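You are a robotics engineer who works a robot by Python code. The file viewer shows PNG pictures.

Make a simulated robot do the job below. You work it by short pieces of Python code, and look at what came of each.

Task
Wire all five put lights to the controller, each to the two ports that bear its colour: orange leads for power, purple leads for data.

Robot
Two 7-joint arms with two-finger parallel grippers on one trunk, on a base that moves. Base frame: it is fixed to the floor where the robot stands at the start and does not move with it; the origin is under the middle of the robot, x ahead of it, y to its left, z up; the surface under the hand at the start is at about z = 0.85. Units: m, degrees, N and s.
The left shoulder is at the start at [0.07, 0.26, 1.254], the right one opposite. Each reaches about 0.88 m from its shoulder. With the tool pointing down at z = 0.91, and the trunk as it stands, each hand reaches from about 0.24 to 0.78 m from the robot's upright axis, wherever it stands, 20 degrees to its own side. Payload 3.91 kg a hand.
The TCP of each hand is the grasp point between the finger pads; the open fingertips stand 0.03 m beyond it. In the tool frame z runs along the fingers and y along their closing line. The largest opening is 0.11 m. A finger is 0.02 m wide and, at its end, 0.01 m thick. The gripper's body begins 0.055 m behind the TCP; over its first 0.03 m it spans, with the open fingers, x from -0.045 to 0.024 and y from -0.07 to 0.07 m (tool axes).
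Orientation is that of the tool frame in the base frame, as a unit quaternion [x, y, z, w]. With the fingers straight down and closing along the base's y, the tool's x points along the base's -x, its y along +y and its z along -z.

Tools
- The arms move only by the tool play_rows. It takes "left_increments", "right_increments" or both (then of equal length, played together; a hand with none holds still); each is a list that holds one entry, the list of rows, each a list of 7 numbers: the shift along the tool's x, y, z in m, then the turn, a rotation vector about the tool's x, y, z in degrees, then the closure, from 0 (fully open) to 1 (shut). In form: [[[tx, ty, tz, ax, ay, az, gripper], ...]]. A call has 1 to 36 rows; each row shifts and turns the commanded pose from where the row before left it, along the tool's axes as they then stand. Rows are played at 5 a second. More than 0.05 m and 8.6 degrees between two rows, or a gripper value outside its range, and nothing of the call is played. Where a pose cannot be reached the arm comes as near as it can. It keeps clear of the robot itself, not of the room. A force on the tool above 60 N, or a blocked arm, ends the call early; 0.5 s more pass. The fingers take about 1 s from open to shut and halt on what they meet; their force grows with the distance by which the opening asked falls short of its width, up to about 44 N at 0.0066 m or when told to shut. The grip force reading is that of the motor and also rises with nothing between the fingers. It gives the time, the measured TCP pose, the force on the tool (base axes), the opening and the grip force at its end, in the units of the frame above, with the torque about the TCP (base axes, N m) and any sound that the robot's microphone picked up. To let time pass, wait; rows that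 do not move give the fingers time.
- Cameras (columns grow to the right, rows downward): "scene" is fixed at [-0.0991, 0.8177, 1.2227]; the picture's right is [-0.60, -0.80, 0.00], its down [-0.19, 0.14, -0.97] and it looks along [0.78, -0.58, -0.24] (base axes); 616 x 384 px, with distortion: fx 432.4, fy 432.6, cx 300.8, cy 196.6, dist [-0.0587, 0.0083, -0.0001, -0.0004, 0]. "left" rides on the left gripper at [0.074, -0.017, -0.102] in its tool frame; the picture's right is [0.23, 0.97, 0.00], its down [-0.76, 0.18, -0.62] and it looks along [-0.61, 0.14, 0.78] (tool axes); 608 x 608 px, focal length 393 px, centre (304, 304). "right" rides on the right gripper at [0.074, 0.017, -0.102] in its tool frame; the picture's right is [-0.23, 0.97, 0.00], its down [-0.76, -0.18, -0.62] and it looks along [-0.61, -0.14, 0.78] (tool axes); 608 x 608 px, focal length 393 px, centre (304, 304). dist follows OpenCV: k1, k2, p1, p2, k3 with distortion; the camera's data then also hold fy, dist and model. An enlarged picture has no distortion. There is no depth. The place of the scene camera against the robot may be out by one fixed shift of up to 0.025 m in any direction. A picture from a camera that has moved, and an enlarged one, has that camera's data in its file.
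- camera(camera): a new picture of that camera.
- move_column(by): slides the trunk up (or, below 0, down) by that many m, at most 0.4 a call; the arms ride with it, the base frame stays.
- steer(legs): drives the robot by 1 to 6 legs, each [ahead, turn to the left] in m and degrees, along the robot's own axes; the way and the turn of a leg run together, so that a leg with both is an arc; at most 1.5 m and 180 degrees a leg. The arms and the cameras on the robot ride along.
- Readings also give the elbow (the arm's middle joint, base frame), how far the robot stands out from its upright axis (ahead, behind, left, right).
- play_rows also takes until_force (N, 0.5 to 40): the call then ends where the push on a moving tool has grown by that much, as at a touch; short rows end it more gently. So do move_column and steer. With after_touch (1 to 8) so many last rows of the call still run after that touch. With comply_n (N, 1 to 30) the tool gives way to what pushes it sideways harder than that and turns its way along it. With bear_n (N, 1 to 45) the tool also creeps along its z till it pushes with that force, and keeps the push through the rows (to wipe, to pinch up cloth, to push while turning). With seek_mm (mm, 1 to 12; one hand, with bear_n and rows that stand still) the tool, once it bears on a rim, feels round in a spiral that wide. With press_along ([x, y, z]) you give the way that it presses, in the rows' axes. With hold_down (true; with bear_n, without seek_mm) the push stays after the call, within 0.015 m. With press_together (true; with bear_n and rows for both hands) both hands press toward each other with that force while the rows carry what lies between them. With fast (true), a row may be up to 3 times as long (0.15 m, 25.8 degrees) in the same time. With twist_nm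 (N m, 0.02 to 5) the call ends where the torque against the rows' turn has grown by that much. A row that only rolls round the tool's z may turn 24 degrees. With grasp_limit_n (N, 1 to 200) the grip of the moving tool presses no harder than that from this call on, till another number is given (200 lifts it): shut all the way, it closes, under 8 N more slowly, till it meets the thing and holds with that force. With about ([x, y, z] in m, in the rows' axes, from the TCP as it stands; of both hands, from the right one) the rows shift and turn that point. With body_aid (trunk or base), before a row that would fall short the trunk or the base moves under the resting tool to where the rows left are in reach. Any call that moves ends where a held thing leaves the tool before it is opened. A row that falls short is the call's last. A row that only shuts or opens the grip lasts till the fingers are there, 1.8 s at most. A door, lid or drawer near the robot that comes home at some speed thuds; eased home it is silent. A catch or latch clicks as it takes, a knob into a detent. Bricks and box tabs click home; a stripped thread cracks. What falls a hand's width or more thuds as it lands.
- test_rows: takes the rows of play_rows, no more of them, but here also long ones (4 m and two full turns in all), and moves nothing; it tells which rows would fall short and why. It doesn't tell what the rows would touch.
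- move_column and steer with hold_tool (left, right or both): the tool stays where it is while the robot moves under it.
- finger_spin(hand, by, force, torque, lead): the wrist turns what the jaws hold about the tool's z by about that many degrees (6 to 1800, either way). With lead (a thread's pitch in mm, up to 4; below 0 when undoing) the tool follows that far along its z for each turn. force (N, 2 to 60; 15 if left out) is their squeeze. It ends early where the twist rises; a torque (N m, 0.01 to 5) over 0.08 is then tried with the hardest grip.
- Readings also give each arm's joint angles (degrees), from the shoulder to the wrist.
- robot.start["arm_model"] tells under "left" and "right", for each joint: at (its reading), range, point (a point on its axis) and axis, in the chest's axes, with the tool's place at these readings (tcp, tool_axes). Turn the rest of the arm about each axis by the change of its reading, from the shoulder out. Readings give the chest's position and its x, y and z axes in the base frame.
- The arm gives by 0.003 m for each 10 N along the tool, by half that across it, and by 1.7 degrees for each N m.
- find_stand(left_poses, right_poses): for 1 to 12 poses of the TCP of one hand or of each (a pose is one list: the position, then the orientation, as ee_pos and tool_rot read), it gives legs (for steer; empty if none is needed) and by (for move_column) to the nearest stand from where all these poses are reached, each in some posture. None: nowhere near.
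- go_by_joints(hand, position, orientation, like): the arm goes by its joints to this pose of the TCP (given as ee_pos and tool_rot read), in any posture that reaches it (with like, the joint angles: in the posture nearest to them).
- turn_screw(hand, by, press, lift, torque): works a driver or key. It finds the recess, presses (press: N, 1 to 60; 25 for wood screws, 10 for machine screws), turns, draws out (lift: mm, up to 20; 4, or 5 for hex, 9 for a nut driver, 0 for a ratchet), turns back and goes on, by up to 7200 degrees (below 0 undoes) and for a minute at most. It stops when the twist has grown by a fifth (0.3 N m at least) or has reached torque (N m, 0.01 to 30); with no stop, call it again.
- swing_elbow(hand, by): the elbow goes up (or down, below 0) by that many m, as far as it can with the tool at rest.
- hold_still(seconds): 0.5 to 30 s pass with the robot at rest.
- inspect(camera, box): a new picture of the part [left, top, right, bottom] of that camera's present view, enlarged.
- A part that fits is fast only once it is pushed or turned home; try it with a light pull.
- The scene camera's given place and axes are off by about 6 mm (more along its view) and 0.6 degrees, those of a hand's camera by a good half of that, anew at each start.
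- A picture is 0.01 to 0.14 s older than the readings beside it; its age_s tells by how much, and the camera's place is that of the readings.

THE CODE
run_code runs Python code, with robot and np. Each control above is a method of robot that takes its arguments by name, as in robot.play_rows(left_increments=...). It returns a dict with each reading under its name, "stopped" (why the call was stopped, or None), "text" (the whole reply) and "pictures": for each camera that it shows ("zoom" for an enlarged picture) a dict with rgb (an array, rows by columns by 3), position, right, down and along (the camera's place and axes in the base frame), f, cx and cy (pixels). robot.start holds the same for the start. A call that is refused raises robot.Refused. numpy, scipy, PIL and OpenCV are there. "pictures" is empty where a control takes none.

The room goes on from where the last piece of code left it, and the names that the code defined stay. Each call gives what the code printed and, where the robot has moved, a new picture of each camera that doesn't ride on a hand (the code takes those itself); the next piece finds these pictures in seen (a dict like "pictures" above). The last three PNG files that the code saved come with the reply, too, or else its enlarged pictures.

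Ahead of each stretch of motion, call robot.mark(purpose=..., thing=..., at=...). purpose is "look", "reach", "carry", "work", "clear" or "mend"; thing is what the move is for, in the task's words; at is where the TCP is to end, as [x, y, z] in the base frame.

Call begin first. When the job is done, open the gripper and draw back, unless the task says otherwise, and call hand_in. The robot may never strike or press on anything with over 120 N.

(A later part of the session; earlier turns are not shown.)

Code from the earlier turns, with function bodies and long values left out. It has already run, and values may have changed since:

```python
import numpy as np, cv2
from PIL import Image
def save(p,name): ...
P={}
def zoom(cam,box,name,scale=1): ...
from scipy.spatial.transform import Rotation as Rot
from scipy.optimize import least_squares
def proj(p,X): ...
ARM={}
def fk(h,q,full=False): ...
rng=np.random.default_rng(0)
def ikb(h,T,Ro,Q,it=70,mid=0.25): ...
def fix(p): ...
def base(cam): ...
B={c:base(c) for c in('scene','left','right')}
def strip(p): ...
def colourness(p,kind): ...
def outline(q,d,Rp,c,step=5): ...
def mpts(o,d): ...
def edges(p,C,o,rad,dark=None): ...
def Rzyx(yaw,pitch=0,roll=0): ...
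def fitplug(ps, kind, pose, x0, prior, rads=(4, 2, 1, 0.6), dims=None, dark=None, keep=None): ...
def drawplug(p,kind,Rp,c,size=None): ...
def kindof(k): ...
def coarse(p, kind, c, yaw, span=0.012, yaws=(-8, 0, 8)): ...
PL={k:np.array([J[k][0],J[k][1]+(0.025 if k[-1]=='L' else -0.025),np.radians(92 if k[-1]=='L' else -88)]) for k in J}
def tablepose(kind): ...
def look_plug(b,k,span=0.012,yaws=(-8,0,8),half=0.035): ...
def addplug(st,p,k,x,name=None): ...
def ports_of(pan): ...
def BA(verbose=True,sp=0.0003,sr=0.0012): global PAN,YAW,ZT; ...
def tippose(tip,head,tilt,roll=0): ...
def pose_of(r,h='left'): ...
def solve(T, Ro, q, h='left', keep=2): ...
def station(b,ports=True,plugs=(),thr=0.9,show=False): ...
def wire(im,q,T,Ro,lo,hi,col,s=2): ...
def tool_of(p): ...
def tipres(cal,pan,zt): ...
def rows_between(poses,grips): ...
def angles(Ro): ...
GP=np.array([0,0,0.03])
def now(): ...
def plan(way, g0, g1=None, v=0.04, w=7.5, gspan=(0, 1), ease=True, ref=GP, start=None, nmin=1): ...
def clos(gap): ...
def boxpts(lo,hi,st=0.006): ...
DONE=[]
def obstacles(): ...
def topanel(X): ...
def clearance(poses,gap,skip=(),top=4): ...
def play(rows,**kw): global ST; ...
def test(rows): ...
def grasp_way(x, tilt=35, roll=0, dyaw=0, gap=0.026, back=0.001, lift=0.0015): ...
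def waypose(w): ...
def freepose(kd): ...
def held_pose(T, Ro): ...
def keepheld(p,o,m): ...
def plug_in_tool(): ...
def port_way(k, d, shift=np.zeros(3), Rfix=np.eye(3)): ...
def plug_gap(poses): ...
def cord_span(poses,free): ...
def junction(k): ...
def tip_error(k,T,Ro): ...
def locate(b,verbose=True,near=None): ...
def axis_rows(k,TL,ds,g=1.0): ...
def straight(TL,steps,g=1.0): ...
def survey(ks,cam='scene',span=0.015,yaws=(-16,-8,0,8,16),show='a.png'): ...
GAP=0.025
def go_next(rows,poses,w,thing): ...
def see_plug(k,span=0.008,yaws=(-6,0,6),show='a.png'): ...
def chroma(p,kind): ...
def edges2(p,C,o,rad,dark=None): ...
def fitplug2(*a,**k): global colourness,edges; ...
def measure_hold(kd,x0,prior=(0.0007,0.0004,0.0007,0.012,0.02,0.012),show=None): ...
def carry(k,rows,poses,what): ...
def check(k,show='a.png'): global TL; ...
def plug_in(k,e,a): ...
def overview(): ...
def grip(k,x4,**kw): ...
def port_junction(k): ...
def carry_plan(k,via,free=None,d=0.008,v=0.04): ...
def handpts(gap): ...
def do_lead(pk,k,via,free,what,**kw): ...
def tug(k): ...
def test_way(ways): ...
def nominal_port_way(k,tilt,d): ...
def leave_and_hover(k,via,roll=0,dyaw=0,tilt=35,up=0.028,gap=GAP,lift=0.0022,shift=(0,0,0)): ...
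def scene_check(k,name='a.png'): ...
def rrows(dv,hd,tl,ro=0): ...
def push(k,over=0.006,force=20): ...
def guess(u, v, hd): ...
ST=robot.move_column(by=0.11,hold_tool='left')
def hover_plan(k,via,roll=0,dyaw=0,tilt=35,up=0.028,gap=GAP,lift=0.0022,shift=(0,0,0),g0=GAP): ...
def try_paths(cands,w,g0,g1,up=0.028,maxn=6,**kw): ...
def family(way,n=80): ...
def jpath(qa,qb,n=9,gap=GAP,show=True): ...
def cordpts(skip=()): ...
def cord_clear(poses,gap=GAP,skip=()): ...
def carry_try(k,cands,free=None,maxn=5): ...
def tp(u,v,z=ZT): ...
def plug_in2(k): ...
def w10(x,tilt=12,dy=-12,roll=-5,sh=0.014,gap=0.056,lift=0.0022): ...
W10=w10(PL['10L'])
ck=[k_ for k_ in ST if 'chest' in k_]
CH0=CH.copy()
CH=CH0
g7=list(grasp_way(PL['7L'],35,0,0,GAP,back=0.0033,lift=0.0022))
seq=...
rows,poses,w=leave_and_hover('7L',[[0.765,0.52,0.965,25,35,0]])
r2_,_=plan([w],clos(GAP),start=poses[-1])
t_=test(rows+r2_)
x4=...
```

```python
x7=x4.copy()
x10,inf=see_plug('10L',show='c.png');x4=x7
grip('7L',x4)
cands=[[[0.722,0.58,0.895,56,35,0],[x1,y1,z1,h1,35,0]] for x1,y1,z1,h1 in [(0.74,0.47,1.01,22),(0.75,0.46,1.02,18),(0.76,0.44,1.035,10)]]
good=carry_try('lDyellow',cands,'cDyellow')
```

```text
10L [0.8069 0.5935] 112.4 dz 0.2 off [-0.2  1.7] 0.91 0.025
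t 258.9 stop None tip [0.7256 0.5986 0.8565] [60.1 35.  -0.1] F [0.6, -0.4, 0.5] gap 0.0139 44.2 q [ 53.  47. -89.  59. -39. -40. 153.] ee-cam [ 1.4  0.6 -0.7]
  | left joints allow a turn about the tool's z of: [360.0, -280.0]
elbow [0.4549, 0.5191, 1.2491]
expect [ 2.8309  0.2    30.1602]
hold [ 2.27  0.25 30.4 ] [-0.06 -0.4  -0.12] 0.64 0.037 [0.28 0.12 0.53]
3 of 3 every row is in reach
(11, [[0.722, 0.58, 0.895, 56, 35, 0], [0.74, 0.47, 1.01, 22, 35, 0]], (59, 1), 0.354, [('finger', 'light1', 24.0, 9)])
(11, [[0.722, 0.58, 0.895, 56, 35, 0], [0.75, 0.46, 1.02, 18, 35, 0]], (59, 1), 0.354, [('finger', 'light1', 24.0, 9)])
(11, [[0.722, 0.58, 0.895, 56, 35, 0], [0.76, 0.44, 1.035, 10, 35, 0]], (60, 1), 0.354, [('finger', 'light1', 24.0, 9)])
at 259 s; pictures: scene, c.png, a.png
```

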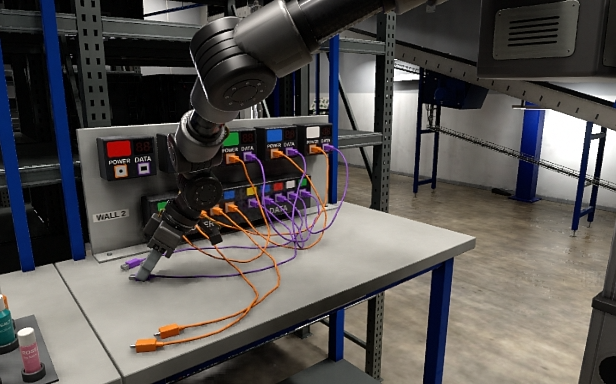

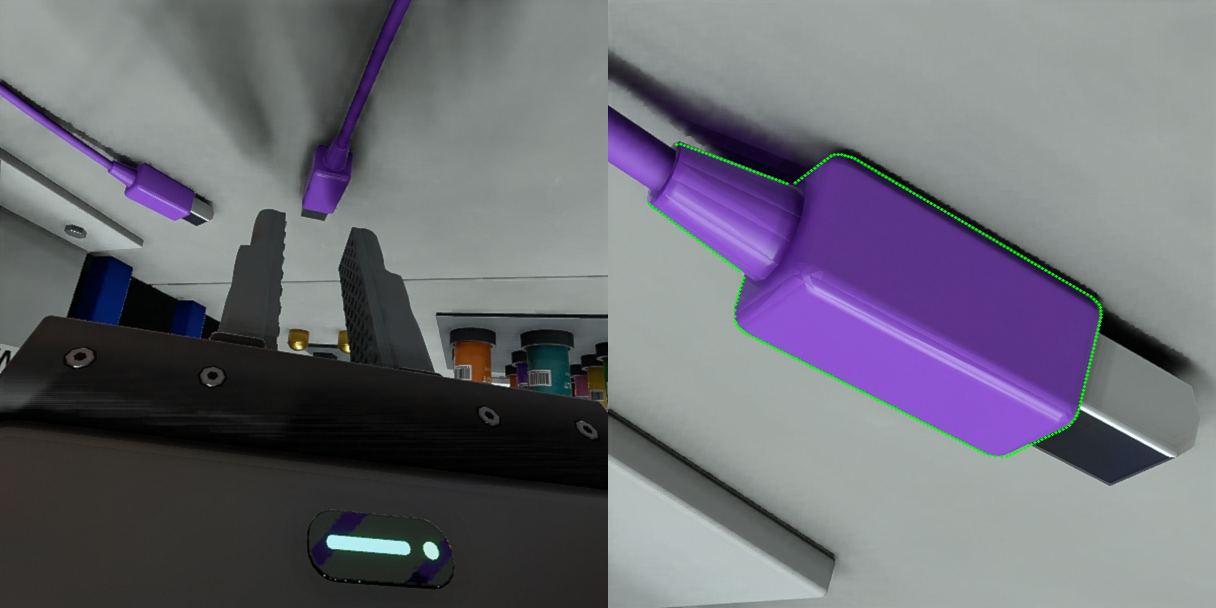

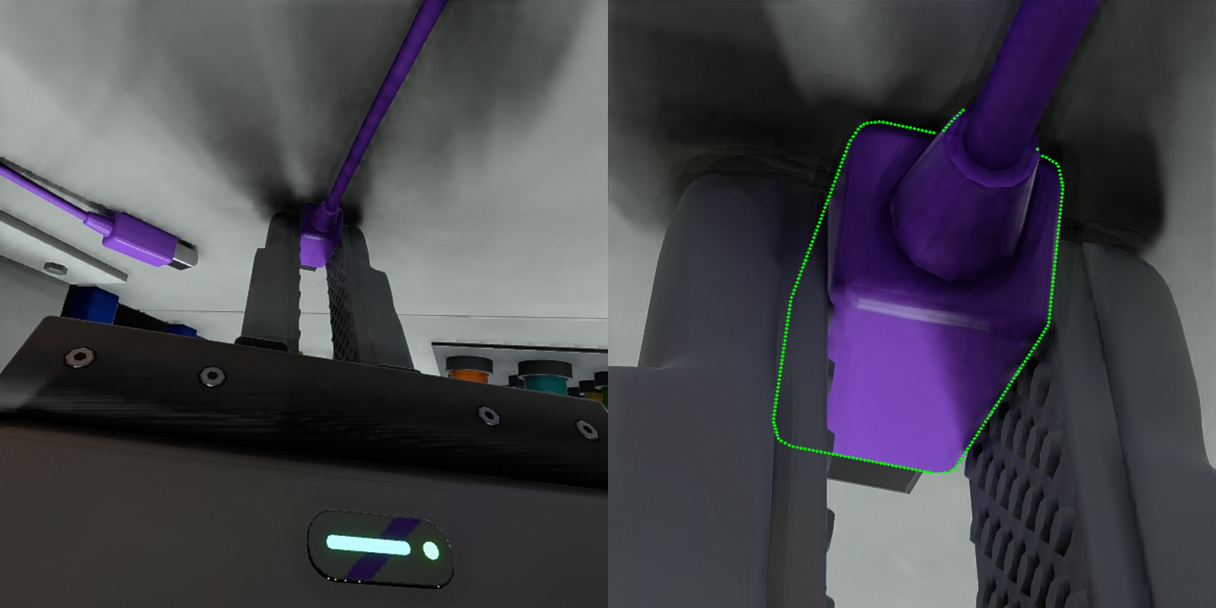

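```python
rows,poses=carry_plan('lDyellow',good[1][1],'cDyellow',v=0.035)
e,a=carry('lDyellow',rows,poses,'purple data lead of the yellow light');overview()
```

```text
12 [('finger', 'light1', 24.0, 12), ('shank', 'light1', 41.1, 12), ('finger', 'light2', 44.0, 12), ('shank', 'light2', 51.7, 12)] tip gap 8.0 span 0.354 every row is in reach
t 262.4 stop None tip [0.8326 0.3966 1.0481] [ 1.8 34.4  0.4] F [-0.6, 0.3, 0.3] gap 0.0139 44.4 q [ 73.  51. -85.  88. -50. -29. 116.] ee-cam [ 0.8 -0.  -2.1]
  | left joints allow a turn about the tool's z of: [310.0, -60.0]
hold [ 2.21  0.31 30.56] [ 0.31 -0.43 -0.2 ] 0.63 0.028 [0.23 0.11 0.45]
locate {'cPgreen': (38, 0.06), 'cPred': (29, 0.11), 'cPwhite': (42, 0.14), 'cPyellow': (43, 0.02), 'cPblue': (39, 0.03), 'lDred': (76, 0.02), 'lPyellow': (48, 0.02), 'lDyellow': (20, 0.01), 'lPgreen': (39, 0.02)} dT [-1.58  0.57  0.31] dR [0.   0.02 0.07] band -0.04
tip against port [-8.56  0.66 -1.17] [0.17 0.16 0.48]
b (385, 616, 3) 724.4 361.4 79.0
at 262 s; pictures: scene, a.png, r.png, b.png
```

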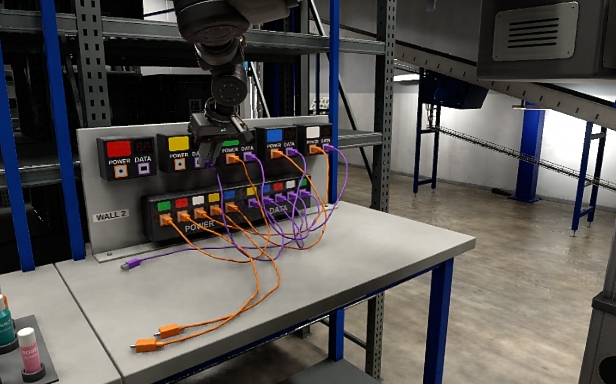

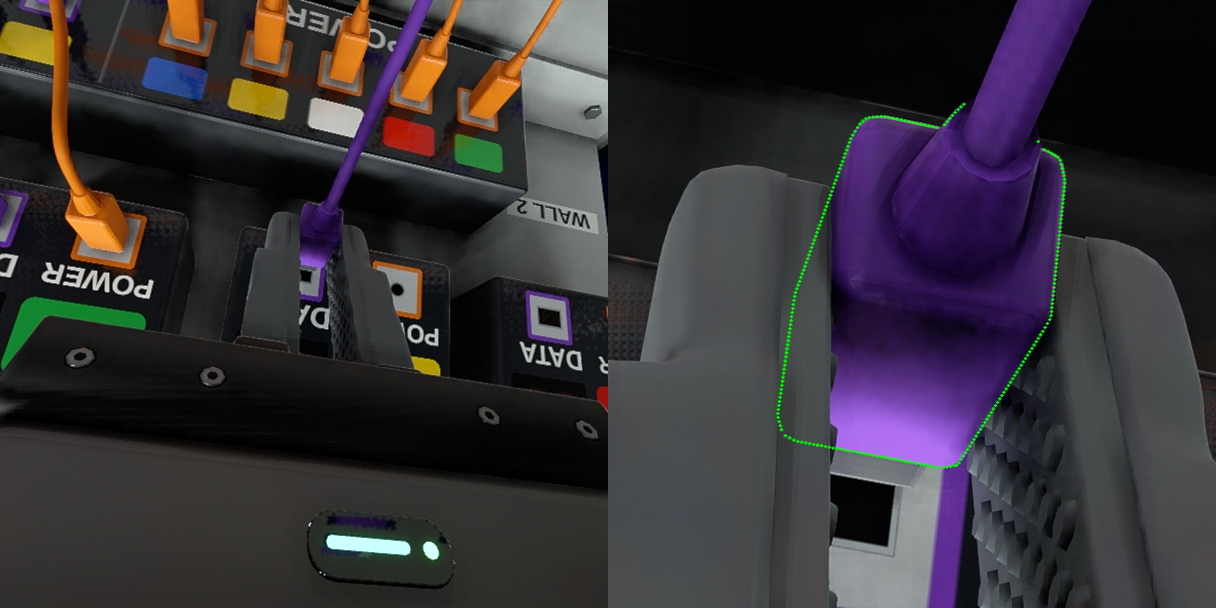

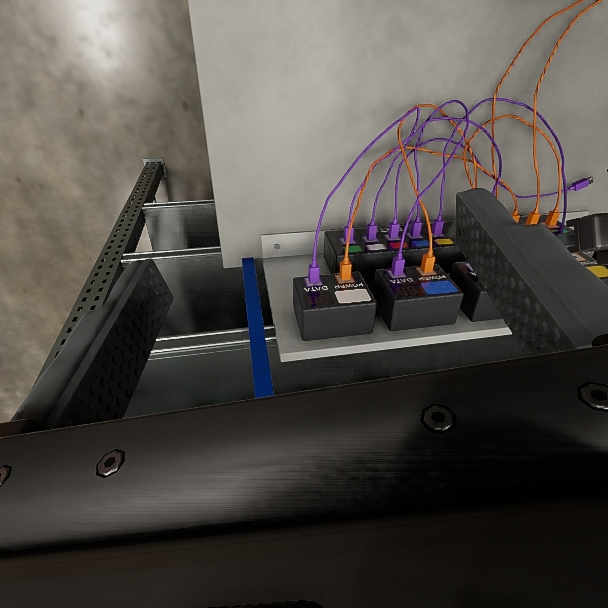

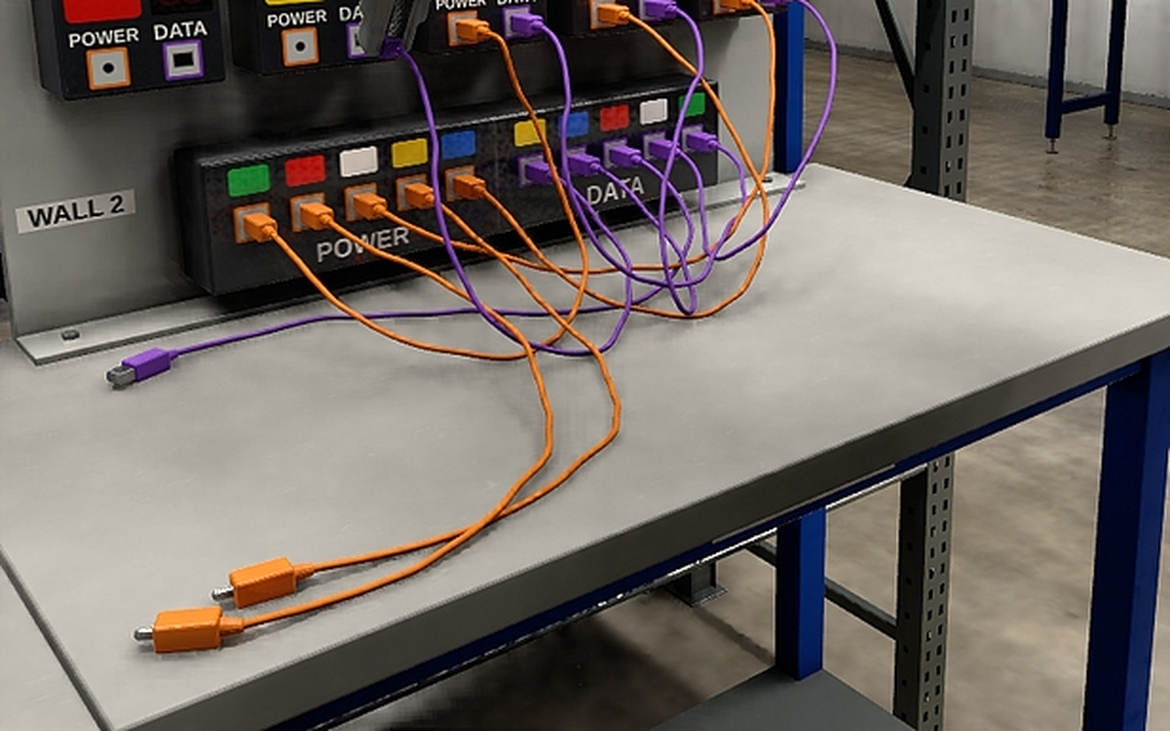

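```python
ok=plug_in('lDyellow',e,a);print(ok,len(DONE))
```

```text
t 265.3 stop None tip [0.8536 0.3971 1.0488] [ 1.2 34.   0.3] F [-9.8, 0.5, -0.6] gap 0.0139 44.2 q [ 74.  48. -86.  81. -49. -26. 113.] ee-cam [ 0.1 -0.7 -2.3]
  | left joints allow a turn about the tool's z of: [310.0, -340.0]
  | heard: snap
hold [ 2.14  0.34 30.75] [ 0.21 -0.55 -0.08] 0.64 0.021 [0.23 0.1  0.45]
locate {'cPgreen': (38, 0.14), 'cPred': (30, 0.07), 'cPwhite': (43, 0.12), 'cPyellow': (24, 0.04), 'lDred': (38, 0.01), 'lPyellow': (76, 0.02), 'lDyellow': (10, 0.02), 'lPgreen': (39, 0.01)} dT [-1.03  0.31  0.91] dR [0.1  0.08 0.05] band -0.06
tip against port [13.12 -0.04 -0.14] [ 0.33  0.55 -0.2 ]
t 266.1 stop None tip [0.8534 0.3978 1.0499] [ 1.5 34.5  0.4] F [1.2, 1.9, -0.4] gap 0.0139 44.7 q [ 74.  49. -86.  82. -49. -27. 114.] ee-cam [ 0.6 -1.3 -1.1]
  | left joints allow a turn about the tool's z of: [310.0, -340.0]
hold [ 2.15  0.34 30.72] [ 0.16 -0.56 -0.1 ] 0.63 0.027 [0.22 0.1  0.42]
locate {'cPgreen': (38, 0.07), 'cPred': (27, 0.08), 'cPwhite': (43, 0.12), 'cPyellow': (24, 0.02), 'lDred': (57, 0.02), 'lPyellow': (76, 0.0), 'lDyellow': (11, 0.02), 'lPgreen': (39, 0.01)} dT [-0.7  -0.54 -0.4 ] dR [ 0.04  0.06 -0.01] band -0.06
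tip against port [13.17 -0.1  -0.1 ] [ 0.33 -0.01 -0.05]
pull 1.3 N; depth 13.1 -> 13.2 holds
True 17
at 266 s; pictures: scene, a.png
```

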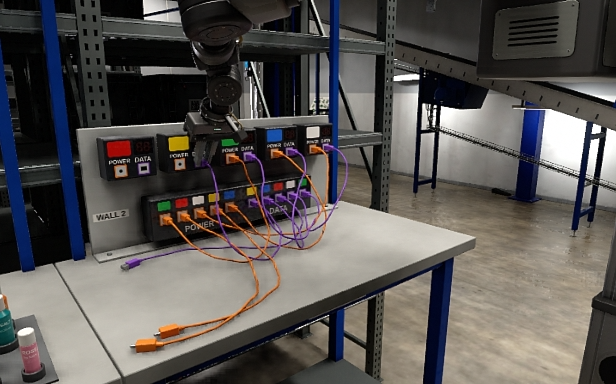

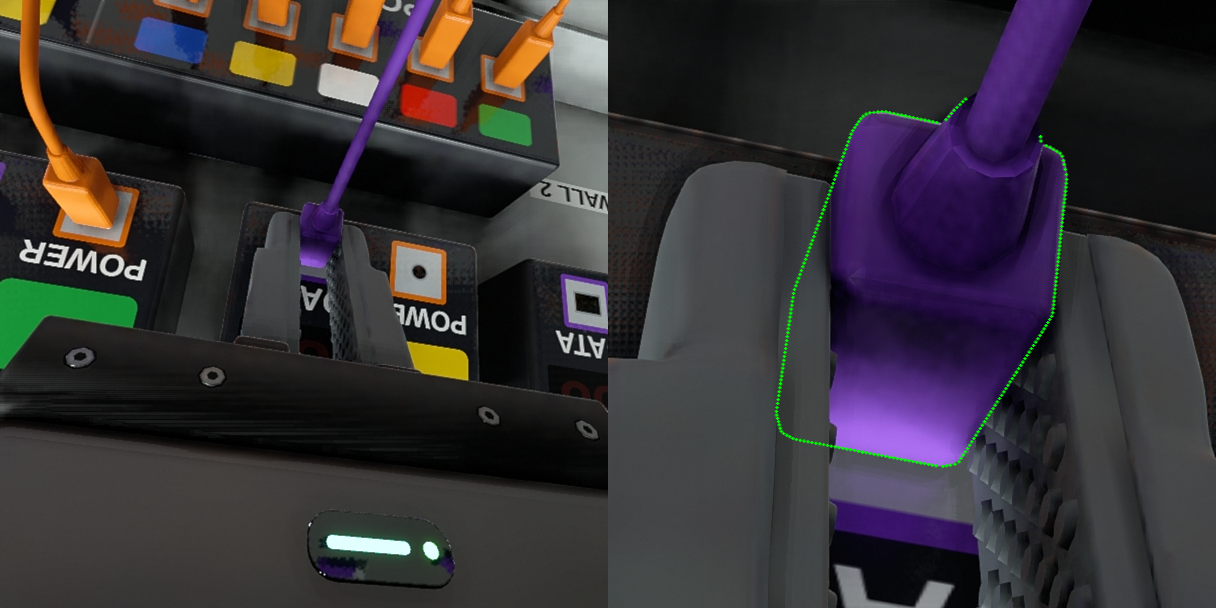

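```python
print({k_:np.round(v,3) if hasattr(v,'shape') else v for k_,v in ARM['left'].items()})
B['scene']=base('scene');zoom('scene',[130,10,330,180],'b',1.9)
```

```text
{'at': array([  3.49, 135.46,  16.42, 125.69, -72.54,  46.67, 138.65]), 'rg': array([[ -66.,  170.],
       [ -23.,  147.],
       [-147.,  147.],
       [   2.,  144.],
       [ -84.,   84.],
       [-115.,  115.],
       [-172.,  172.]]), 'pt': array([[0.07 , 0.188, 0.   ],
       [0.07 , 0.26 , 0.   ],
       [0.065, 0.34 , 0.081],
       [0.083, 0.519, 0.277],
       [0.283, 0.4  , 0.252],
       [0.325, 0.437, 0.199],
       [0.325, 0.437, 0.144]]), 'ax': array([[ 0.   , -1.   , -0.   ],
       [ 0.998,  0.   ,  0.061],
       [ 0.043, -0.701, -0.712],
       [ 0.323,  0.684, -0.654],
       [-0.516, -0.452, -0.728],
       [-0.66 ,  0.752,  0.001],
       [ 0.   , -0.001,  1.   ]]), 'tcp': array([0.325, 0.438, 0.009]), 'R': array([[-1.   ,  0.001, -0.   ],
       [ 0.001,  1.   ,  0.001],
       [ 0.001,  0.001, -1.   ]])}
b (385, 616, 3) 959.2 468.2 421.8
at 266 s; pictures: b.png
```

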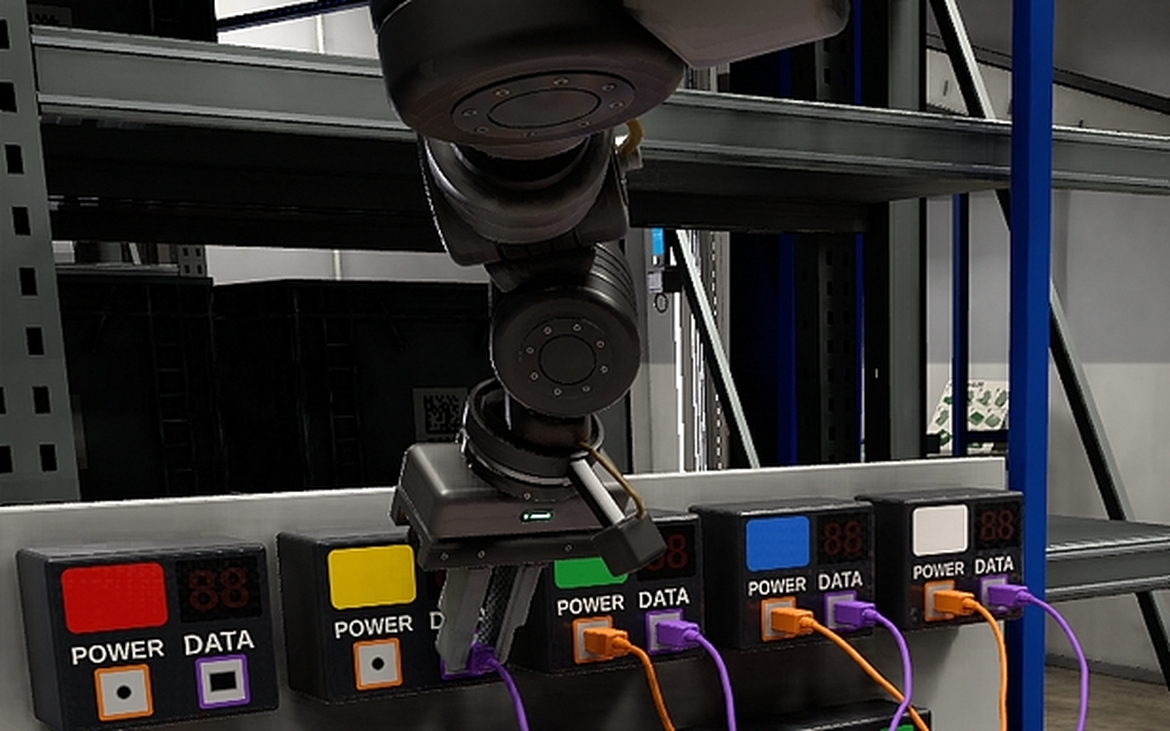

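```python
def cyl(c,ax,r,h0,h1,n=24,m=5):
    ax=ax/np.linalg.norm(ax);u=np.cross(ax,[0.3,0.5,0.81]);u/=np.linalg.norm(u);v=np.cross(ax,u);th=np.linspace(0,2*np.pi,n,endpoint=False)
    return np.vstack([c+ax*h+r*(np.outer(np.cos(th),u)+np.outer(np.sin(th),v)) for h in np.linspace(h0,h1,m)])
def armpts(q,ch,m=5):
    T,Ro,p,a=fk('left',np.array(q,float),True);p=p+ch
    f=p[4]-p[3];L=np.linalg.norm(f)
    return {'j6':cyl(p[5],a[5],0.039,-0.05,0.05,m=m),'j5':cyl(p[4],a[4],0.046,-0.05,0.05,m=m),'fore':cyl(p[3],f,0.047,0.05,L,m=m),'j4':cyl(p[3],a[3],0.068,-0.07,0.07,m=m)}
CH=np.array(ST['chest position']);A_=armpts(ST['left_joint angles'],CH,m=2)
p=P['b'];p['cam']='scene';q=fix(p);im=cv2.resize(p['rgb'],None,fx=1.9,fy=1.9,interpolation=cv2.INTER_CUBIC)
for (k_,v),col in zip(A_.items(),[(0,255,0),(255,0,0),(255,255,0),(0,200,255)]):
    for u_ in proj(q,v)*1.9: cv2.circle(im,(int(u_[0]),int(u_[1])),2,col,-1)
Image.fromarray(im).save('a.png')
```

```text
at 266 s; pictures: a.png
```

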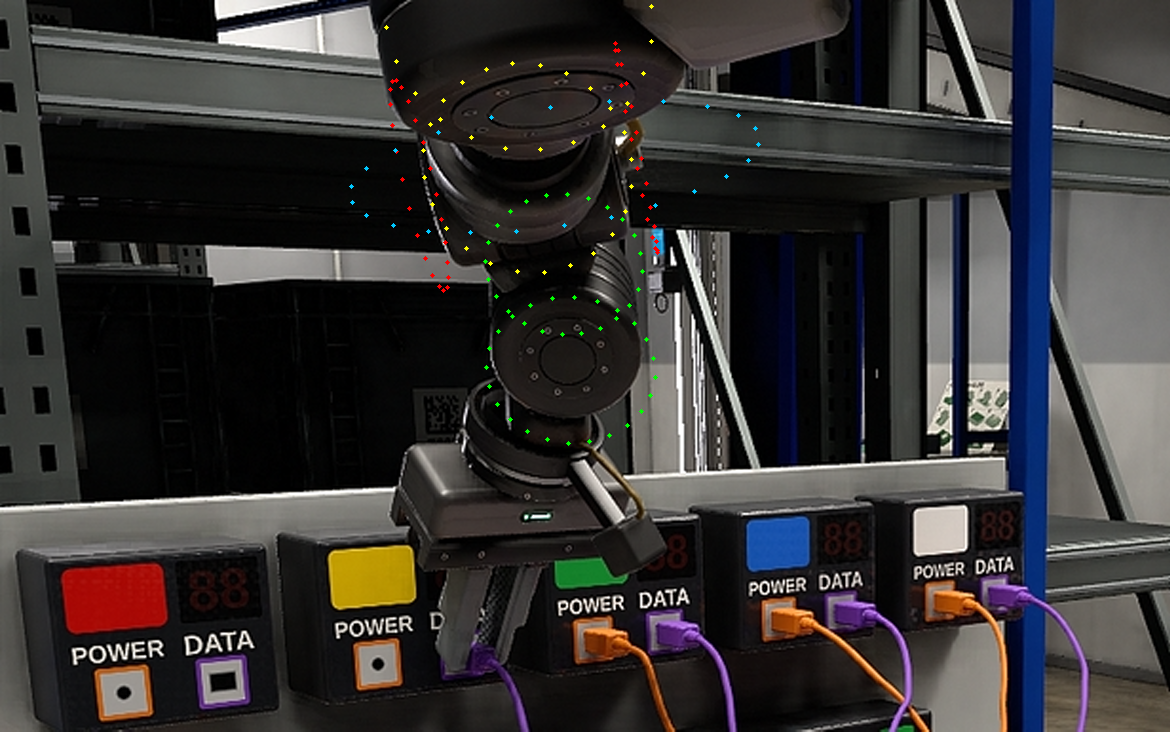

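```python
def arm_clear(q,ch,top=3):
    O=obstacles();out=[]
    for hn,pts in armpts(q,ch).items():
        W=topanel(pts)
        for on,(lo,hi) in O.items():
            e=np.maximum(np.array(lo)-W,W-np.array(hi));out.append((round(float((np.linalg.norm(np.maximum(e,0),axis=1)+np.minimum(e.max(1),0)).min())*1000),hn,on))
    return sorted(out)[:top]
W10=w10(x10);print(W10,clearance([waypose(W10)],0.056,top=5))
CH0=CH.copy()
for dz in (0.07,0.09,0.11):
    CH=CH0-[0,0,dz]
    for q3 in (-30,-10,5,20):
        q_,er,m=solve(*waypose(W10),[50,28,q3,35,-20,-80,100]);print(dz,q_.round(),round(er,4),round(m),arm_clear(q_,CH))
    for q3 in (10,25):
        q_,er,m=solve(*waypose(nominal_port_way('lDred',12,0.011)),[58,20,q3,55,0,-100,-20]);print('   port',q_.round(),round(er,4),round(m),arm_clear(q_,CH))
CH=CH0
```

```text
[  0.793    0.5915   0.8559 100.4148  12.      -5.    ] [('finger', 'table', 2.0, 0), ('cam', 'cPgreen', 18.2, 0), ('cam', 'ctrl', 18.4, 0), ('body', 'light0', 23.9, 0), ('body', 'ctrl', 24.8, 0)]
0.07 [ 64.  28. -22.   2. -35. -53. 117.] 0.0001 0 [(25, 'j6', 'light0'), (57, 'j6', 'light1'), (73, 'j6', 'board')]
0.07 [ 55.  30. -10.  20. -35. -65. 116.] 0.0 18 [(26, 'j6', 'light0'), (55, 'j6', 'light1'), (74, 'j6', 'board')]
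0.07 [ 47.  25.   5.  33. -10. -77.  89.] 0.0 31 [(30, 'j6', 'light0'), (39, 'j6', 'light1'), (74, 'j6', 'ctrl')]
0.07 [ 59.  19.  20.  12.  38. -60.  39.] 0.0 10 [(15, 'j6', 'light0'), (49, 'j6', 'light1'), (58, 'j5', 'lDyellow')]
   port [  57.   20.   10.   53.   28. -103.  -47.] 0.0 12 [(97, 'j5', 'light1'), (101, 'j5', 'light0'), (111, 'j6', 'board')]
   port [  57.   20.   25.   54.  -24. -103.   -6.] 0.0 12 [(109, 'j5', 'light0'), (113, 'j5', 'light1'), (118, 'j6', 'light0')]
0.09 [ 67.  29. -30.   2. -45. -50. 128.] 0.0 0 [(20, 'j6', 'light0'), (61, 'j6', 'light1'), (68, 'j6', 'board')]
0.09 [ 55.  32. -10.  23. -43. -68. 123.] 0.0 21 [(22, 'j6', 'light0'), (60, 'j6', 'light1'), (70, 'j6', 'board')]
0.09 [ 47.  27.   5.  37. -21. -80.  99.] 0.0 35 [(38, 'j6', 'light0'), (42, 'j6', 'light1'), (78, 'j6', 'ctrl')]
0.09 [ 58.  18.  20.  19.  45. -64.  31.] 0.0 17 [(17, 'j6', 'light0'), (46, 'j6', 'light1'), (47, 'j5', 'lDyellow')]
   port [  58.   20.   10.   55.   23. -105.  -43.] 0.0 10 [(96, 'j5', 'light1'), (100, 'j5', 'light0'), (112, 'j6', 'board')]
   port [  58.   19.   25.   55.  -23. -105.   -7.] 0.0 10 [(107, 'j5', 'light0'), (110, 'j5', 'light1'), (118, 'j6', 'light0')]
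0.11 [ 65.  33. -30.  12. -55. -54. 138.] 0.0 10 [(16, 'j6', 'light0'), (64, 'j6', 'board'), (64, 'j6', 'light1')]
0.11 [ 56.  33. -10.  26. -50. -70. 129.] 0.0 24 [(19, 'j6', 'light0'), (62, 'j6', 'light1'), (67, 'j6', 'board')]
0.11 [ 48.  29.   5.  38. -32. -82. 109.] 0.0 33 [(31, 'j6', 'light0'), (49, 'j6', 'light1'), (79, 'j6', 'board')]
0.11 [ 45.  25.   8.  44.  -8. -86.  86.] 0.0 29 [(28, 'j6', 'light0'), (39, 'j6', 'light1'), (73, 'j6', 'ctrl')]
   port [  59.   21.   10.   56.   20. -107.  -39.] 0.0 8 [(94, 'j5', 'light1'), (99, 'j5', 'light0'), (113, 'fore', 'light1')]
   port [  60.   19.   25.   56.  -23. -107.   -7.] 0.0 8 [(106, 'j5', 'light0'), (108, 'j5', 'light1'), (118, 'j6', 'light0')]
at 266 s; pictures: none, as the robot has not moved
```

```python
DZ=0.085
PRE=W10+[-0.02,0,0.028+DZ,0,0,0]
T,Ro=now();a0=angles(Ro);tip=T+Ro@GP;back=np.r_[tip-0.028*Ro[:,2]+[-0.004,0,0],a0]
up=np.array([0,0,DZ,0,0,0])
tail=[W10+up,W10+up+[-0.02,-0.005,0.05,-5,0,0],np.array([0.77,0.55,1.0,45,12,-2])+up,nominal_port_way('lDred',12,0.055)+up,nominal_port_way('lDred',12,0.008)+up]
goodT=[]
for via in ([[0.77,0.50,1.05,45,25,0]],[[0.77,0.48,1.05,30,30,0]],[[0.77,0.52,1.02,50,35,0]],[[0.76,0.54,1.0,55,45,0]],[[0.78,0.42,1.08,25,35,-12],[0.76,0.53,1.0,60,35,-8]],[[0.78,0.40,1.09,20,42,-15],[0.75,0.52,1.0,55,45,0]],[[0.77,0.5,1.06,50,15,-5]]):
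    rows,poses=plan([back]+via+[PRE],clos(GAP),clos(0.056),v=0.045,w=8,gspan=(0.4,0.9))
    r2=rows_between([poses[-1]]+[waypose(w_) for w_ in tail],[0.8]*len(tail))
    t_=test(rows+r2);print(via,len(rows),clearance(poses[3:],0.056,top=2),cord_clear(poses[3:],0.056),t_[:260])
```

```text
[[0.77, 0.5, 1.05, 45, 25, 0]] 16 [('finger', 'lDyellow', 20.1, 0), ('body', 'light0', 28.0, 13)] (22, 1) every row is in reach
[[0.77, 0.48, 1.05, 30, 30, 0]] 16 [('finger', 'lDyellow', 21.8, 0), ('body', 'light0', 28.0, 13)] (19, 0) every row is in reach
[[0.77, 0.52, 1.02, 50, 35, 0]] 16 [('finger', 'lDyellow', 13.5, 0), ('body', 'light0', 28.0, 13)] (13, 0) every row is in reach
[[0.76, 0.54, 1.0, 55, 45, 0]] 17 [('finger', 'lDyellow', 14.5, 0), ('body', 'light0', 28.0, 14)] (9, 0) every row is in reach
[[0.78, 0.42, 1.08, 25, 35, -12], [0.76, 0.53, 1.0, 60, 35, -8]] 17 [('body', 'light0', 28.0, 14), ('finger', 'lDyellow', 34.3, 0)] (35, 3) every row is in reach
[[0.78, 0.4, 1.09, 20, 42, -15], [0.75, 0.52, 1.0, 55, 45, 0]] 18 [('body', 'light0', 28.0, 15), ('cam', 'light1', 38.4, 15)] (23, 10) every row is in reach
[[0.77, 0.5, 1.06, 50, 15, -5]] 16 [('finger', 'lDyellow', 22.7, 0), ('body', 'light0', 28.0, 13)] (26, 0) every row is in reach
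at 266 s; pictures: scene
```

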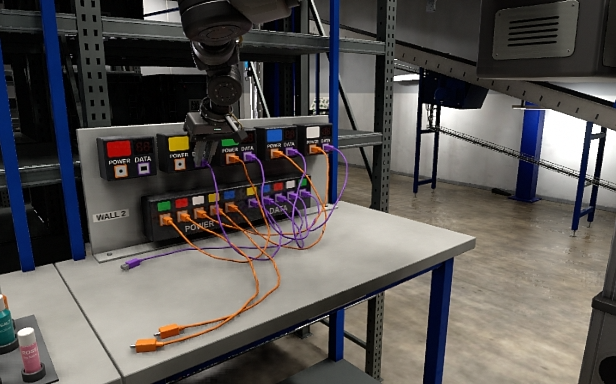

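```python
via=[[0.785,0.475,1.075,40,24,-2]]
rows,poses=plan([back]+via+[PRE],clos(GAP),clos(0.056),v=0.045,w=8,gspan=(0.4,0.9))
r2=rows_between([poses[-1]]+[waypose(w_) for w_ in tail],[0.8]*len(tail))
print(len(rows),clearance(poses[3:],0.056,top=3),cord_clear(poses[3:],0.056),test(rows+r2))
for j in (6,9,12,len(poses)-1):
    T_,R_=poses[j];lo,hi=ARM['left']['rg'].T
    Q=np.clip(np.array([50,30,-40,60,-30,-50,100])+rng.normal(size=(60,7))*np.array([20,15,50,20,40,30,50]),lo+5,hi-5)
    Q,e_,m=ikb('left',np.tile(T_-CH,(60,1)),np.tile(R_,(60,1,1)),Q,mid=0.0);Q=Q[e_<1e-3];m=m[e_<1e-3];last=None;print(j,(T_+R_@GP).round(3),angles(R_).round())
    for i in np.argsort(Q[:,2]):
        if last is None or np.abs(Q[i]-last).max()>30: last=Q[i];print('    ',Q[i].round(),round(m[i]),arm_clear(Q[i],CH,1))
```

```text
15 [('finger', 'lDyellow', 22.3, 0), ('body', 'light0', 28.0, 12), ('cam', 'light1', 38.4, 12)] (27, 0) every row is in reach
6 [0.786 0.47  1.075] [37. 25. -2.]
     [ 103.   46. -129.   89.  -55.  -14.  170.] 2 [(165, 'j6', 'light1')]
     [ 83.  51. -91.  85. -73. -26. 159.] 11 [(165, 'j6', 'light1')]
     [  31.   18.    2.   92.   19. -103.   12.] 12 [(167, 'j6', 'light1')]
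     [  35.    9.   26.   90.  -44. -105.   50.] 10 [(178, 'j6', 'light1')]
     [  42.    5.   39.   84.  -75. -110.   69.] 5 [(175, 'j5', 'light1')]
9 [0.779 0.515 1.06 ] [60. 19. -3.]
     [ 82.  49. -89.  71. -77. -22. 172.] 0 [(140, 'j6', 'light1')]
     [  35.   23.   -1.   82.   24. -105.   28.] 10 [(142, 'j6', 'light1')]
     [  34.   19.   12.   83.   -9. -105.   50.] 10 [(146, 'j6', 'light1')]
     [  38.   15.   25.   79.  -45. -106.   74.] 9 [(156, 'j6', 'light1')]
     [  44.   13.   35.   72.  -75. -111.   95.] 4 [(155, 'j5', 'light0')]
12 [0.774 0.56  1.014] [84. 15. -4.]
     [  98.   37. -147.   62.  -47.   12. -153.] 0 [(93, 'j6', 'light0')]
     [ 70.  44. -67.  47. -79. -30. 172.] 0 [(93, 'j6', 'light0')]
     [ 53.  34.  -5.  44. -84. -77. 147.] 0 [(97, 'j6', 'light0')]
     [ 41.  22.  -4.  61.  51. -98.  24.] 17 [(92, 'j6', 'light0')]
     [ 52.  33.  -2.  44. -83. -79. 145.] 1 [(98, 'j6', 'light0')]
     [ 51.  17.   2.  47.  80. -87. -10.] 4 [(73, 'j5', 'light1')]
     [ 51.  32.   2.  45. -83. -82. 142.] 1 [(99, 'j6', 'light0')]
     [ 52.  15.   6.  45.  82. -82. -14.] 2 [(74, 'j5', 'light1')]
     [ 37.  22.   8.  69.   5. -99.  60.] 16 [(98, 'j6', 'light1')]
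     [ 47.  28.  15.  50. -75. -92. 129.] 9 [(103, 'j6', 'light0')]
     [ 37.  22.  15.  68. -19. -99.  78.] 16 [(104, 'j6', 'light1')]
     [ 43.  24.  20.  58. -60. -97. 113.] 18 [(109, 'j6', 'light0')]
     [ 64.   6.  50.  45.  82. -40. -39.] 2 [(99, 'j6', 'light0')]
15 [0.773 0.591 0.969] [100.  12.  -5.]
     [  87.   34. -146.   44.  -45.   23. -143.] 1 [(54, 'j6', 'light0')]
     [  78.   36. -111.   30.  -64.    6. -169.] 3 [(54, 'j6', 'light0')]
     [ 71.  35. -73.  19. -70. -21. 169.] 3 [(55, 'j6', 'light0')]
     [ 64.  37. -43.  22. -69. -45. 157.] 15 [(57, 'j6', 'light0')]
     [ 51.  34.  -3.  35. -59. -75. 136.] 25 [(64, 'j6', 'light0')]
     [ 43.  22.   7.  50.  29. -89.  52.] 26 [(55, 'j6', 'light0')]
     [ 46.  30.   8.  42. -48. -84. 122.] 31 [(71, 'j6', 'light0')]
     [ 47.  19.   9.  43.  47. -84.  34.] 31 [(54, 'j6', 'light0')]
     [ 41.  23.   9.  53.  14. -90.  66.] 25 [(58, 'j6', 'light0')]
     [ 44.  29.  10.  45. -43. -85. 117.] 30 [(74, 'j6', 'light0')]
     [ 40.  23.  10.  53.   6. -90.  73.] 25 [(59, 'j6', 'light0')]
     [ 44.  29.  10.  45. -42. -86. 116.] 29 [(74, 'j6', 'light0')]
     [ 40.  24.  11.  53.  -4. -90.  81.] 25 [(63, 'j6', 'light0')]
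     [ 43.  28.  11.  47. -38. -87. 112.] 28 [(77, 'j6', 'light0')]
     [ 40.  24.  11.  53.  -5. -90.  82.] 25 [(63, 'j6', 'light0')]
     [ 43.  28.  11.  47. -38. -87. 112.] 28 [(77, 'j6', 'light0')]
     [ 59.  15.  28.  27.  66. -61.   7.] 18 [(54, 'j6', 'light0')]
at 266 s; pictures: scene
```

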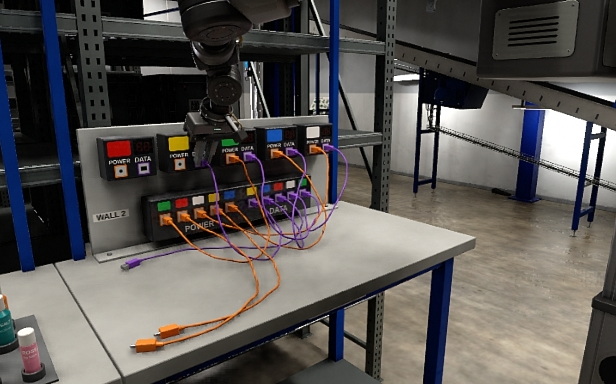

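```python
def margin_map(poses,q0,q3s=(-105,-90,-75,-60,-45,-30,-15,0,10)):
    lo,hi=ARM['left']['rg'].T;out=[];prev=None
    def sol(T_,R_,q,q3):
        idx=[0,1,3,4,5,6]
        def f(x):
            qq=np.array(q,float);qq[idx]=x;qq[2]=q3;t,r=fk('left',qq);return np.r_[T_-CH-t,0.3*Rot.from_matrix(R_@r.T).as_rotvec()]
        s=least_squares(f,np.array(q,float)[idx],max_nfev=30);qq=np.array(q,float);qq[idx]=s.x;qq[2]=q3;return qq,np.linalg.norm(s.fun)
    q=np.array(q0,float);i0=int(np.argmin(np.abs(np.array(q3s)-q[2])))
    for j,(T_,R_) in enumerate(poses):
        row=[None]*len(q3s);q,_=sol(T_,R_,q,q3s[i0])
        for rng_ in (range(i0,len(q3s)),range(i0,-1,-1)):
            qq=q.copy()
            for i in rng_:
                q2,er=sol(T_,R_,qq,q3s[i]);mm=np.minimum(q2-lo,hi-q2)
                row[i]='   .  ' if er>1e-3 else '%4d/%d'%(mm.min(),mm.argmin()+1)
                if er<1e-3: qq=q2
        print('%2d'%j,(T_+R_@GP).round(2),angles(R_).round(),''.join(row))
for via in ([[0.785,0.475,1.06,25,35,0],[0.76,0.57,0.985,55,35,0]],[[0.79,0.47,1.07,15,40,-5],[0.765,0.57,0.985,45,38,-5]]):
    rows,poses=plan([back]+via+[PRE],clos(GAP),clos(0.056),v=0.045,w=8,gspan=(0.4,0.9))
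    print(via,len(rows),clearance(poses[3:],0.056,top=2),cord_clear(poses[3:],0.056));margin_map(poses[2::2]+[poses[-1]],ST['left_joint angles'])
```

```text
[[0.785, 0.475, 1.06, 25, 35, 0], [0.76, 0.57, 0.985, 55, 35, 0]] 16 [('finger', 'lDyellow', 17.7, 0), ('body', 'light0', 28.0, 13)] (20, 0)
 0 [0.81 0.41 1.07] [ 7. 35.  0.]   36/5  31/5  25/5  19/5  13/5   7/5   0/5  -6/5 -12/5
 1 [0.79 0.46 1.06] [22. 35.  0.]   27/7  26/5  21/5  16/5  10/5   5/5  -1/5  -7/5 -12/5
 2 [0.77 0.52 1.03] [37. 35.  0.]   16/7  20/7  20/5  16/5  13/5   9/5   6/5   6/5  13/5
 3 [0.76 0.57 0.99] [53. 35.  0.]    6/7  12/7  18/7  20/5  19/5  19/5  24/5  34/6   .  
 4 [0.76 0.58 0.98] [68. 33. -0.]   -7/7   0/7   5/7  12/7  13/5  15/5  23/5   .     .  
 5 [0.76 0.59 0.97] [81. 27. -2.]  -13/7  -6/7   0/7   6/7  10/5  12/5  18/5  26/6   .  
 6 [0.77 0.59 0.97] [94. 18. -4.]  -15/7  -7/7   0/7   6/7  12/5  14/5  18/5  29/5   .  
 7 [0.77 0.59 0.97] [100.  12.  -5.]  -15/7  -5/7   2/7   8/7  14/7  17/5  20/5  27/5  29/6
 8 [0.77 0.59 0.97] [100.  12.  -5.]  -15/7  -5/7   2/7   8/7  14/7  17/5  20/5  27/5  29/6
[[0.79, 0.47, 1.07, 15, 40, -5], [0.765, 0.57, 0.985, 45, 38, -5]] 16 [('body', 'light0', 28.0, 13), ('finger', 'lDyellow', 31.1, 0)] (34, 0)
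 0 [0.81 0.42 1.07] [ 6. 37. -2.]   42/3  36/5  31/5  25/5  20/5  13/5   6/5   0/5  -6/5
 1 [0.78 0.49 1.06] [20. 40. -5.]   37/7  41/7  37/5  33/5  29/5  24/5  18/5  12/5   8/5
 2 [0.77 0.55 1.01] [36. 39. -5.]   28/7  33/7  38/7  39/5  36/5  34/5  33/5  34/5  39/5
 3 [0.77 0.57 0.98] [51. 37. -5.]   10/7  16/7  23/7  30/7  31/5  32/5  37/5  42/6  40/6
 4 [0.77 0.58 0.98] [66. 33. -5.]   -5/7   1/7   8/7  15/7  20/5  21/5  28/5  33/6   .  
 5 [0.77 0.59 0.97] [80. 26. -5.]  -13/7  -6/7   0/7   7/7  13/5  15/5  20/5  31/6   .  
 6 [0.77 0.59 0.97] [93. 17. -5.]  -16/7  -8/7  -1/7   5/7  12/7  14/5  18/5  28/5   .  
 7 [0.77 0.59 0.97] [100.  12.  -5.]  -15/7  -5/7   2/7   8/7  14/7  17/5  20/5  27/5  29/6
 8 [0.77 0.59 0.97] [100.  12.  -5.]  -15/7  -5/7   2/7   8/7  14/7  17/5  20/5  27/5  29/6
at 266 s; pictures: none, as the robot has not moved
```

```python
t_=test(rows+rows_between([poses[-1]]+[waypose(w_) for w_ in tail],[0.8]*len(tail)));print(t_)
if t_=='every row is in reach':
    go_next([[0,0,0,0,0,0,clos(GAP)]]+rows,poses,W10,'purple data lead of the red light')
    CH=np.array(ST['chest position']);print(CH,ST['left_elbow'],arm_clear(ST['left_joint angles'],CH))
    print('after lowering',arm_clear(ST['left_joint angles'],CH-[0,0,DZ]))
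    T,Ro=now();print(clearance([(T-[0,0,z],Ro) for z in np.linspace(0,DZ,6)],0.056),cord_clear([(T-[0,0,z],Ro) for z in np.linspace(0,DZ,6)],0.056))
    save(B['left'],'a.png');overview()
```

```text
every row is in reach
t 270.8 stop None tip [0.7732 0.5903 0.968 ] [100.4  11.6  -5.1] F [-0.5, -0.1, 1.1] gap 0.0559 0.1 q [ 67.  36. -53.  20. -69. -36. 160.] ee-cam [ 1.1  2.1 -1.1]
  | left joints allow a turn about the tool's z of: [360.0, -250.0]
[0.1618 0.0015 1.416 ] [0.5319, 0.4619, 1.3072] [(56, 'j6', 'light0'), (88, 'j6', 'board'), (89, 'j6', 'light1')]
after lowering [(35, 'j6', 'light0'), (66, 'j6', 'light1'), (82, 'j5', 'light0')]
[('body', 'light0', 28.1, 0), ('finger', 'table', 29.1, 5), ('cam', 'light1', 38.6, 0), ('body', 'ctrl', 40.6, 5)] (58, 5)
b (385, 616, 3) 724.4 361.4 79.0
at 271 s; pictures: scene, a.png, r.png, b.png
```

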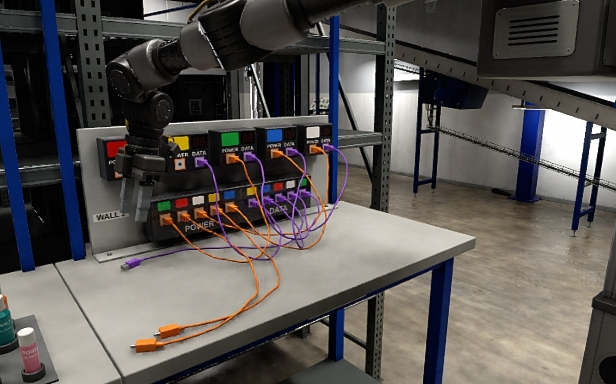

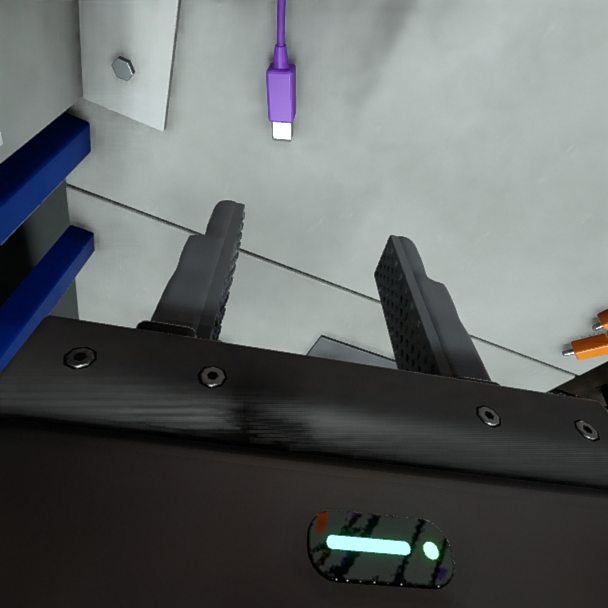

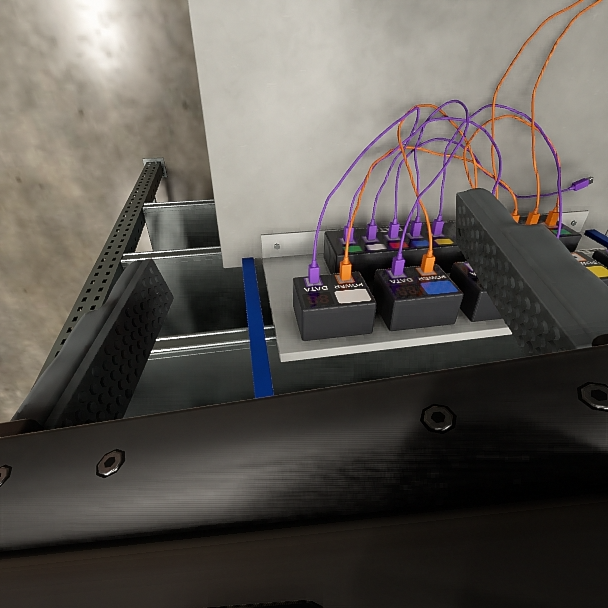

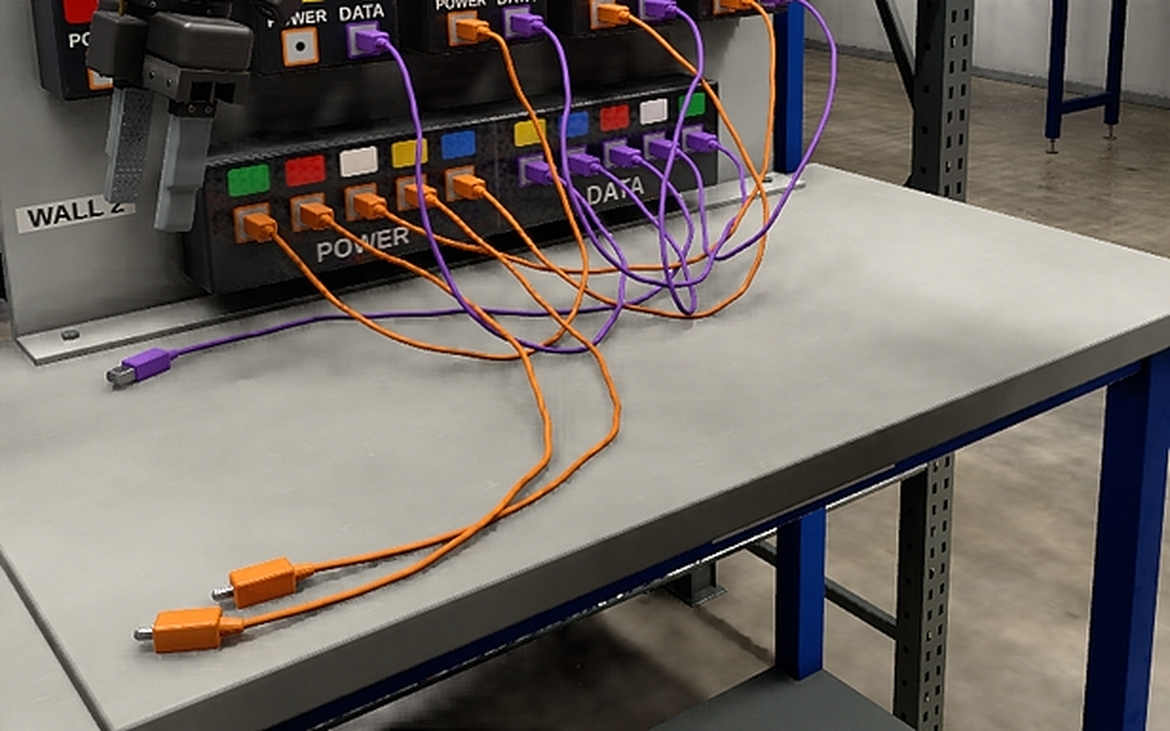

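```python
q_,er,m=solve(*now(),[44,27,7,45,-25,-85,100]);el=fk('left',q_,True)[2][3]+CH;print(q_.round(),m,el,ST['left_elbow'])
robot.mark(purpose='reach',thing='purple data lead of the red light',at=waypose(W10)[0].tolist())
```

```text
[ 46.  31.   7.  42. -48. -82. 122.] 32.50392593465219 [0.4857 0.4568 1.2125] [0.5319, 0.4619, 1.3072]
at 271 s; pictures: none, as the robot has not moved
```

```python
ST=robot.swing_elbow(hand='left',by=-0.09);print(ST['stopped'],ST['left_joint angles'],ST['left_elbow'],ST['left_ee_pos'],ST['chest position'])
CH=np.array(ST['chest position']);ac=arm_clear(ST['left_joint angles'],CH-[0,0,DZ]);print(ac)
if ac[0][0]>15:
    ST=robot.move_column(by=-DZ);print(ST['stopped'],ST['left_joint angles'],ST['left_ee_pos'],ST['left_force'],ST['chest position']);CH=np.array(ST['chest position'])
    T,Ro=now();print(T+Ro@GP,angles(Ro))
    x4,inf=see_plug('10L');overview()
```

```text
None [47.7, 31.7, 3.9, 39.2, -53.2, -80.2, 128.2] [0.4883, 0.4621, 1.2205] [0.77, 0.582, 0.9981] [0.1625, 0.0, 1.4146]
[(38, 'j6', 'light0'), (78, 'j6', 'light1'), (86, 'j6', 'board')]
None [47.2, 31.4, 5.0, 40.2, -52.3, -81.1, 127.1] [0.7694, 0.5835, 0.9145] [0.1, 0.7, 0.6] [0.1616, 0.0011, 1.329]
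[0.7728 0.5905 0.8846] [100.3798  11.7379  -5.1516]
10L [0.8059 0.5926] 112.4 dz -0.1 off [-1.3  0.8] 0.94 0.019
b (385, 616, 3) 724.4 361.4 79.0
at 274 s; pictures: scene, a.png, r.png, b.png
```

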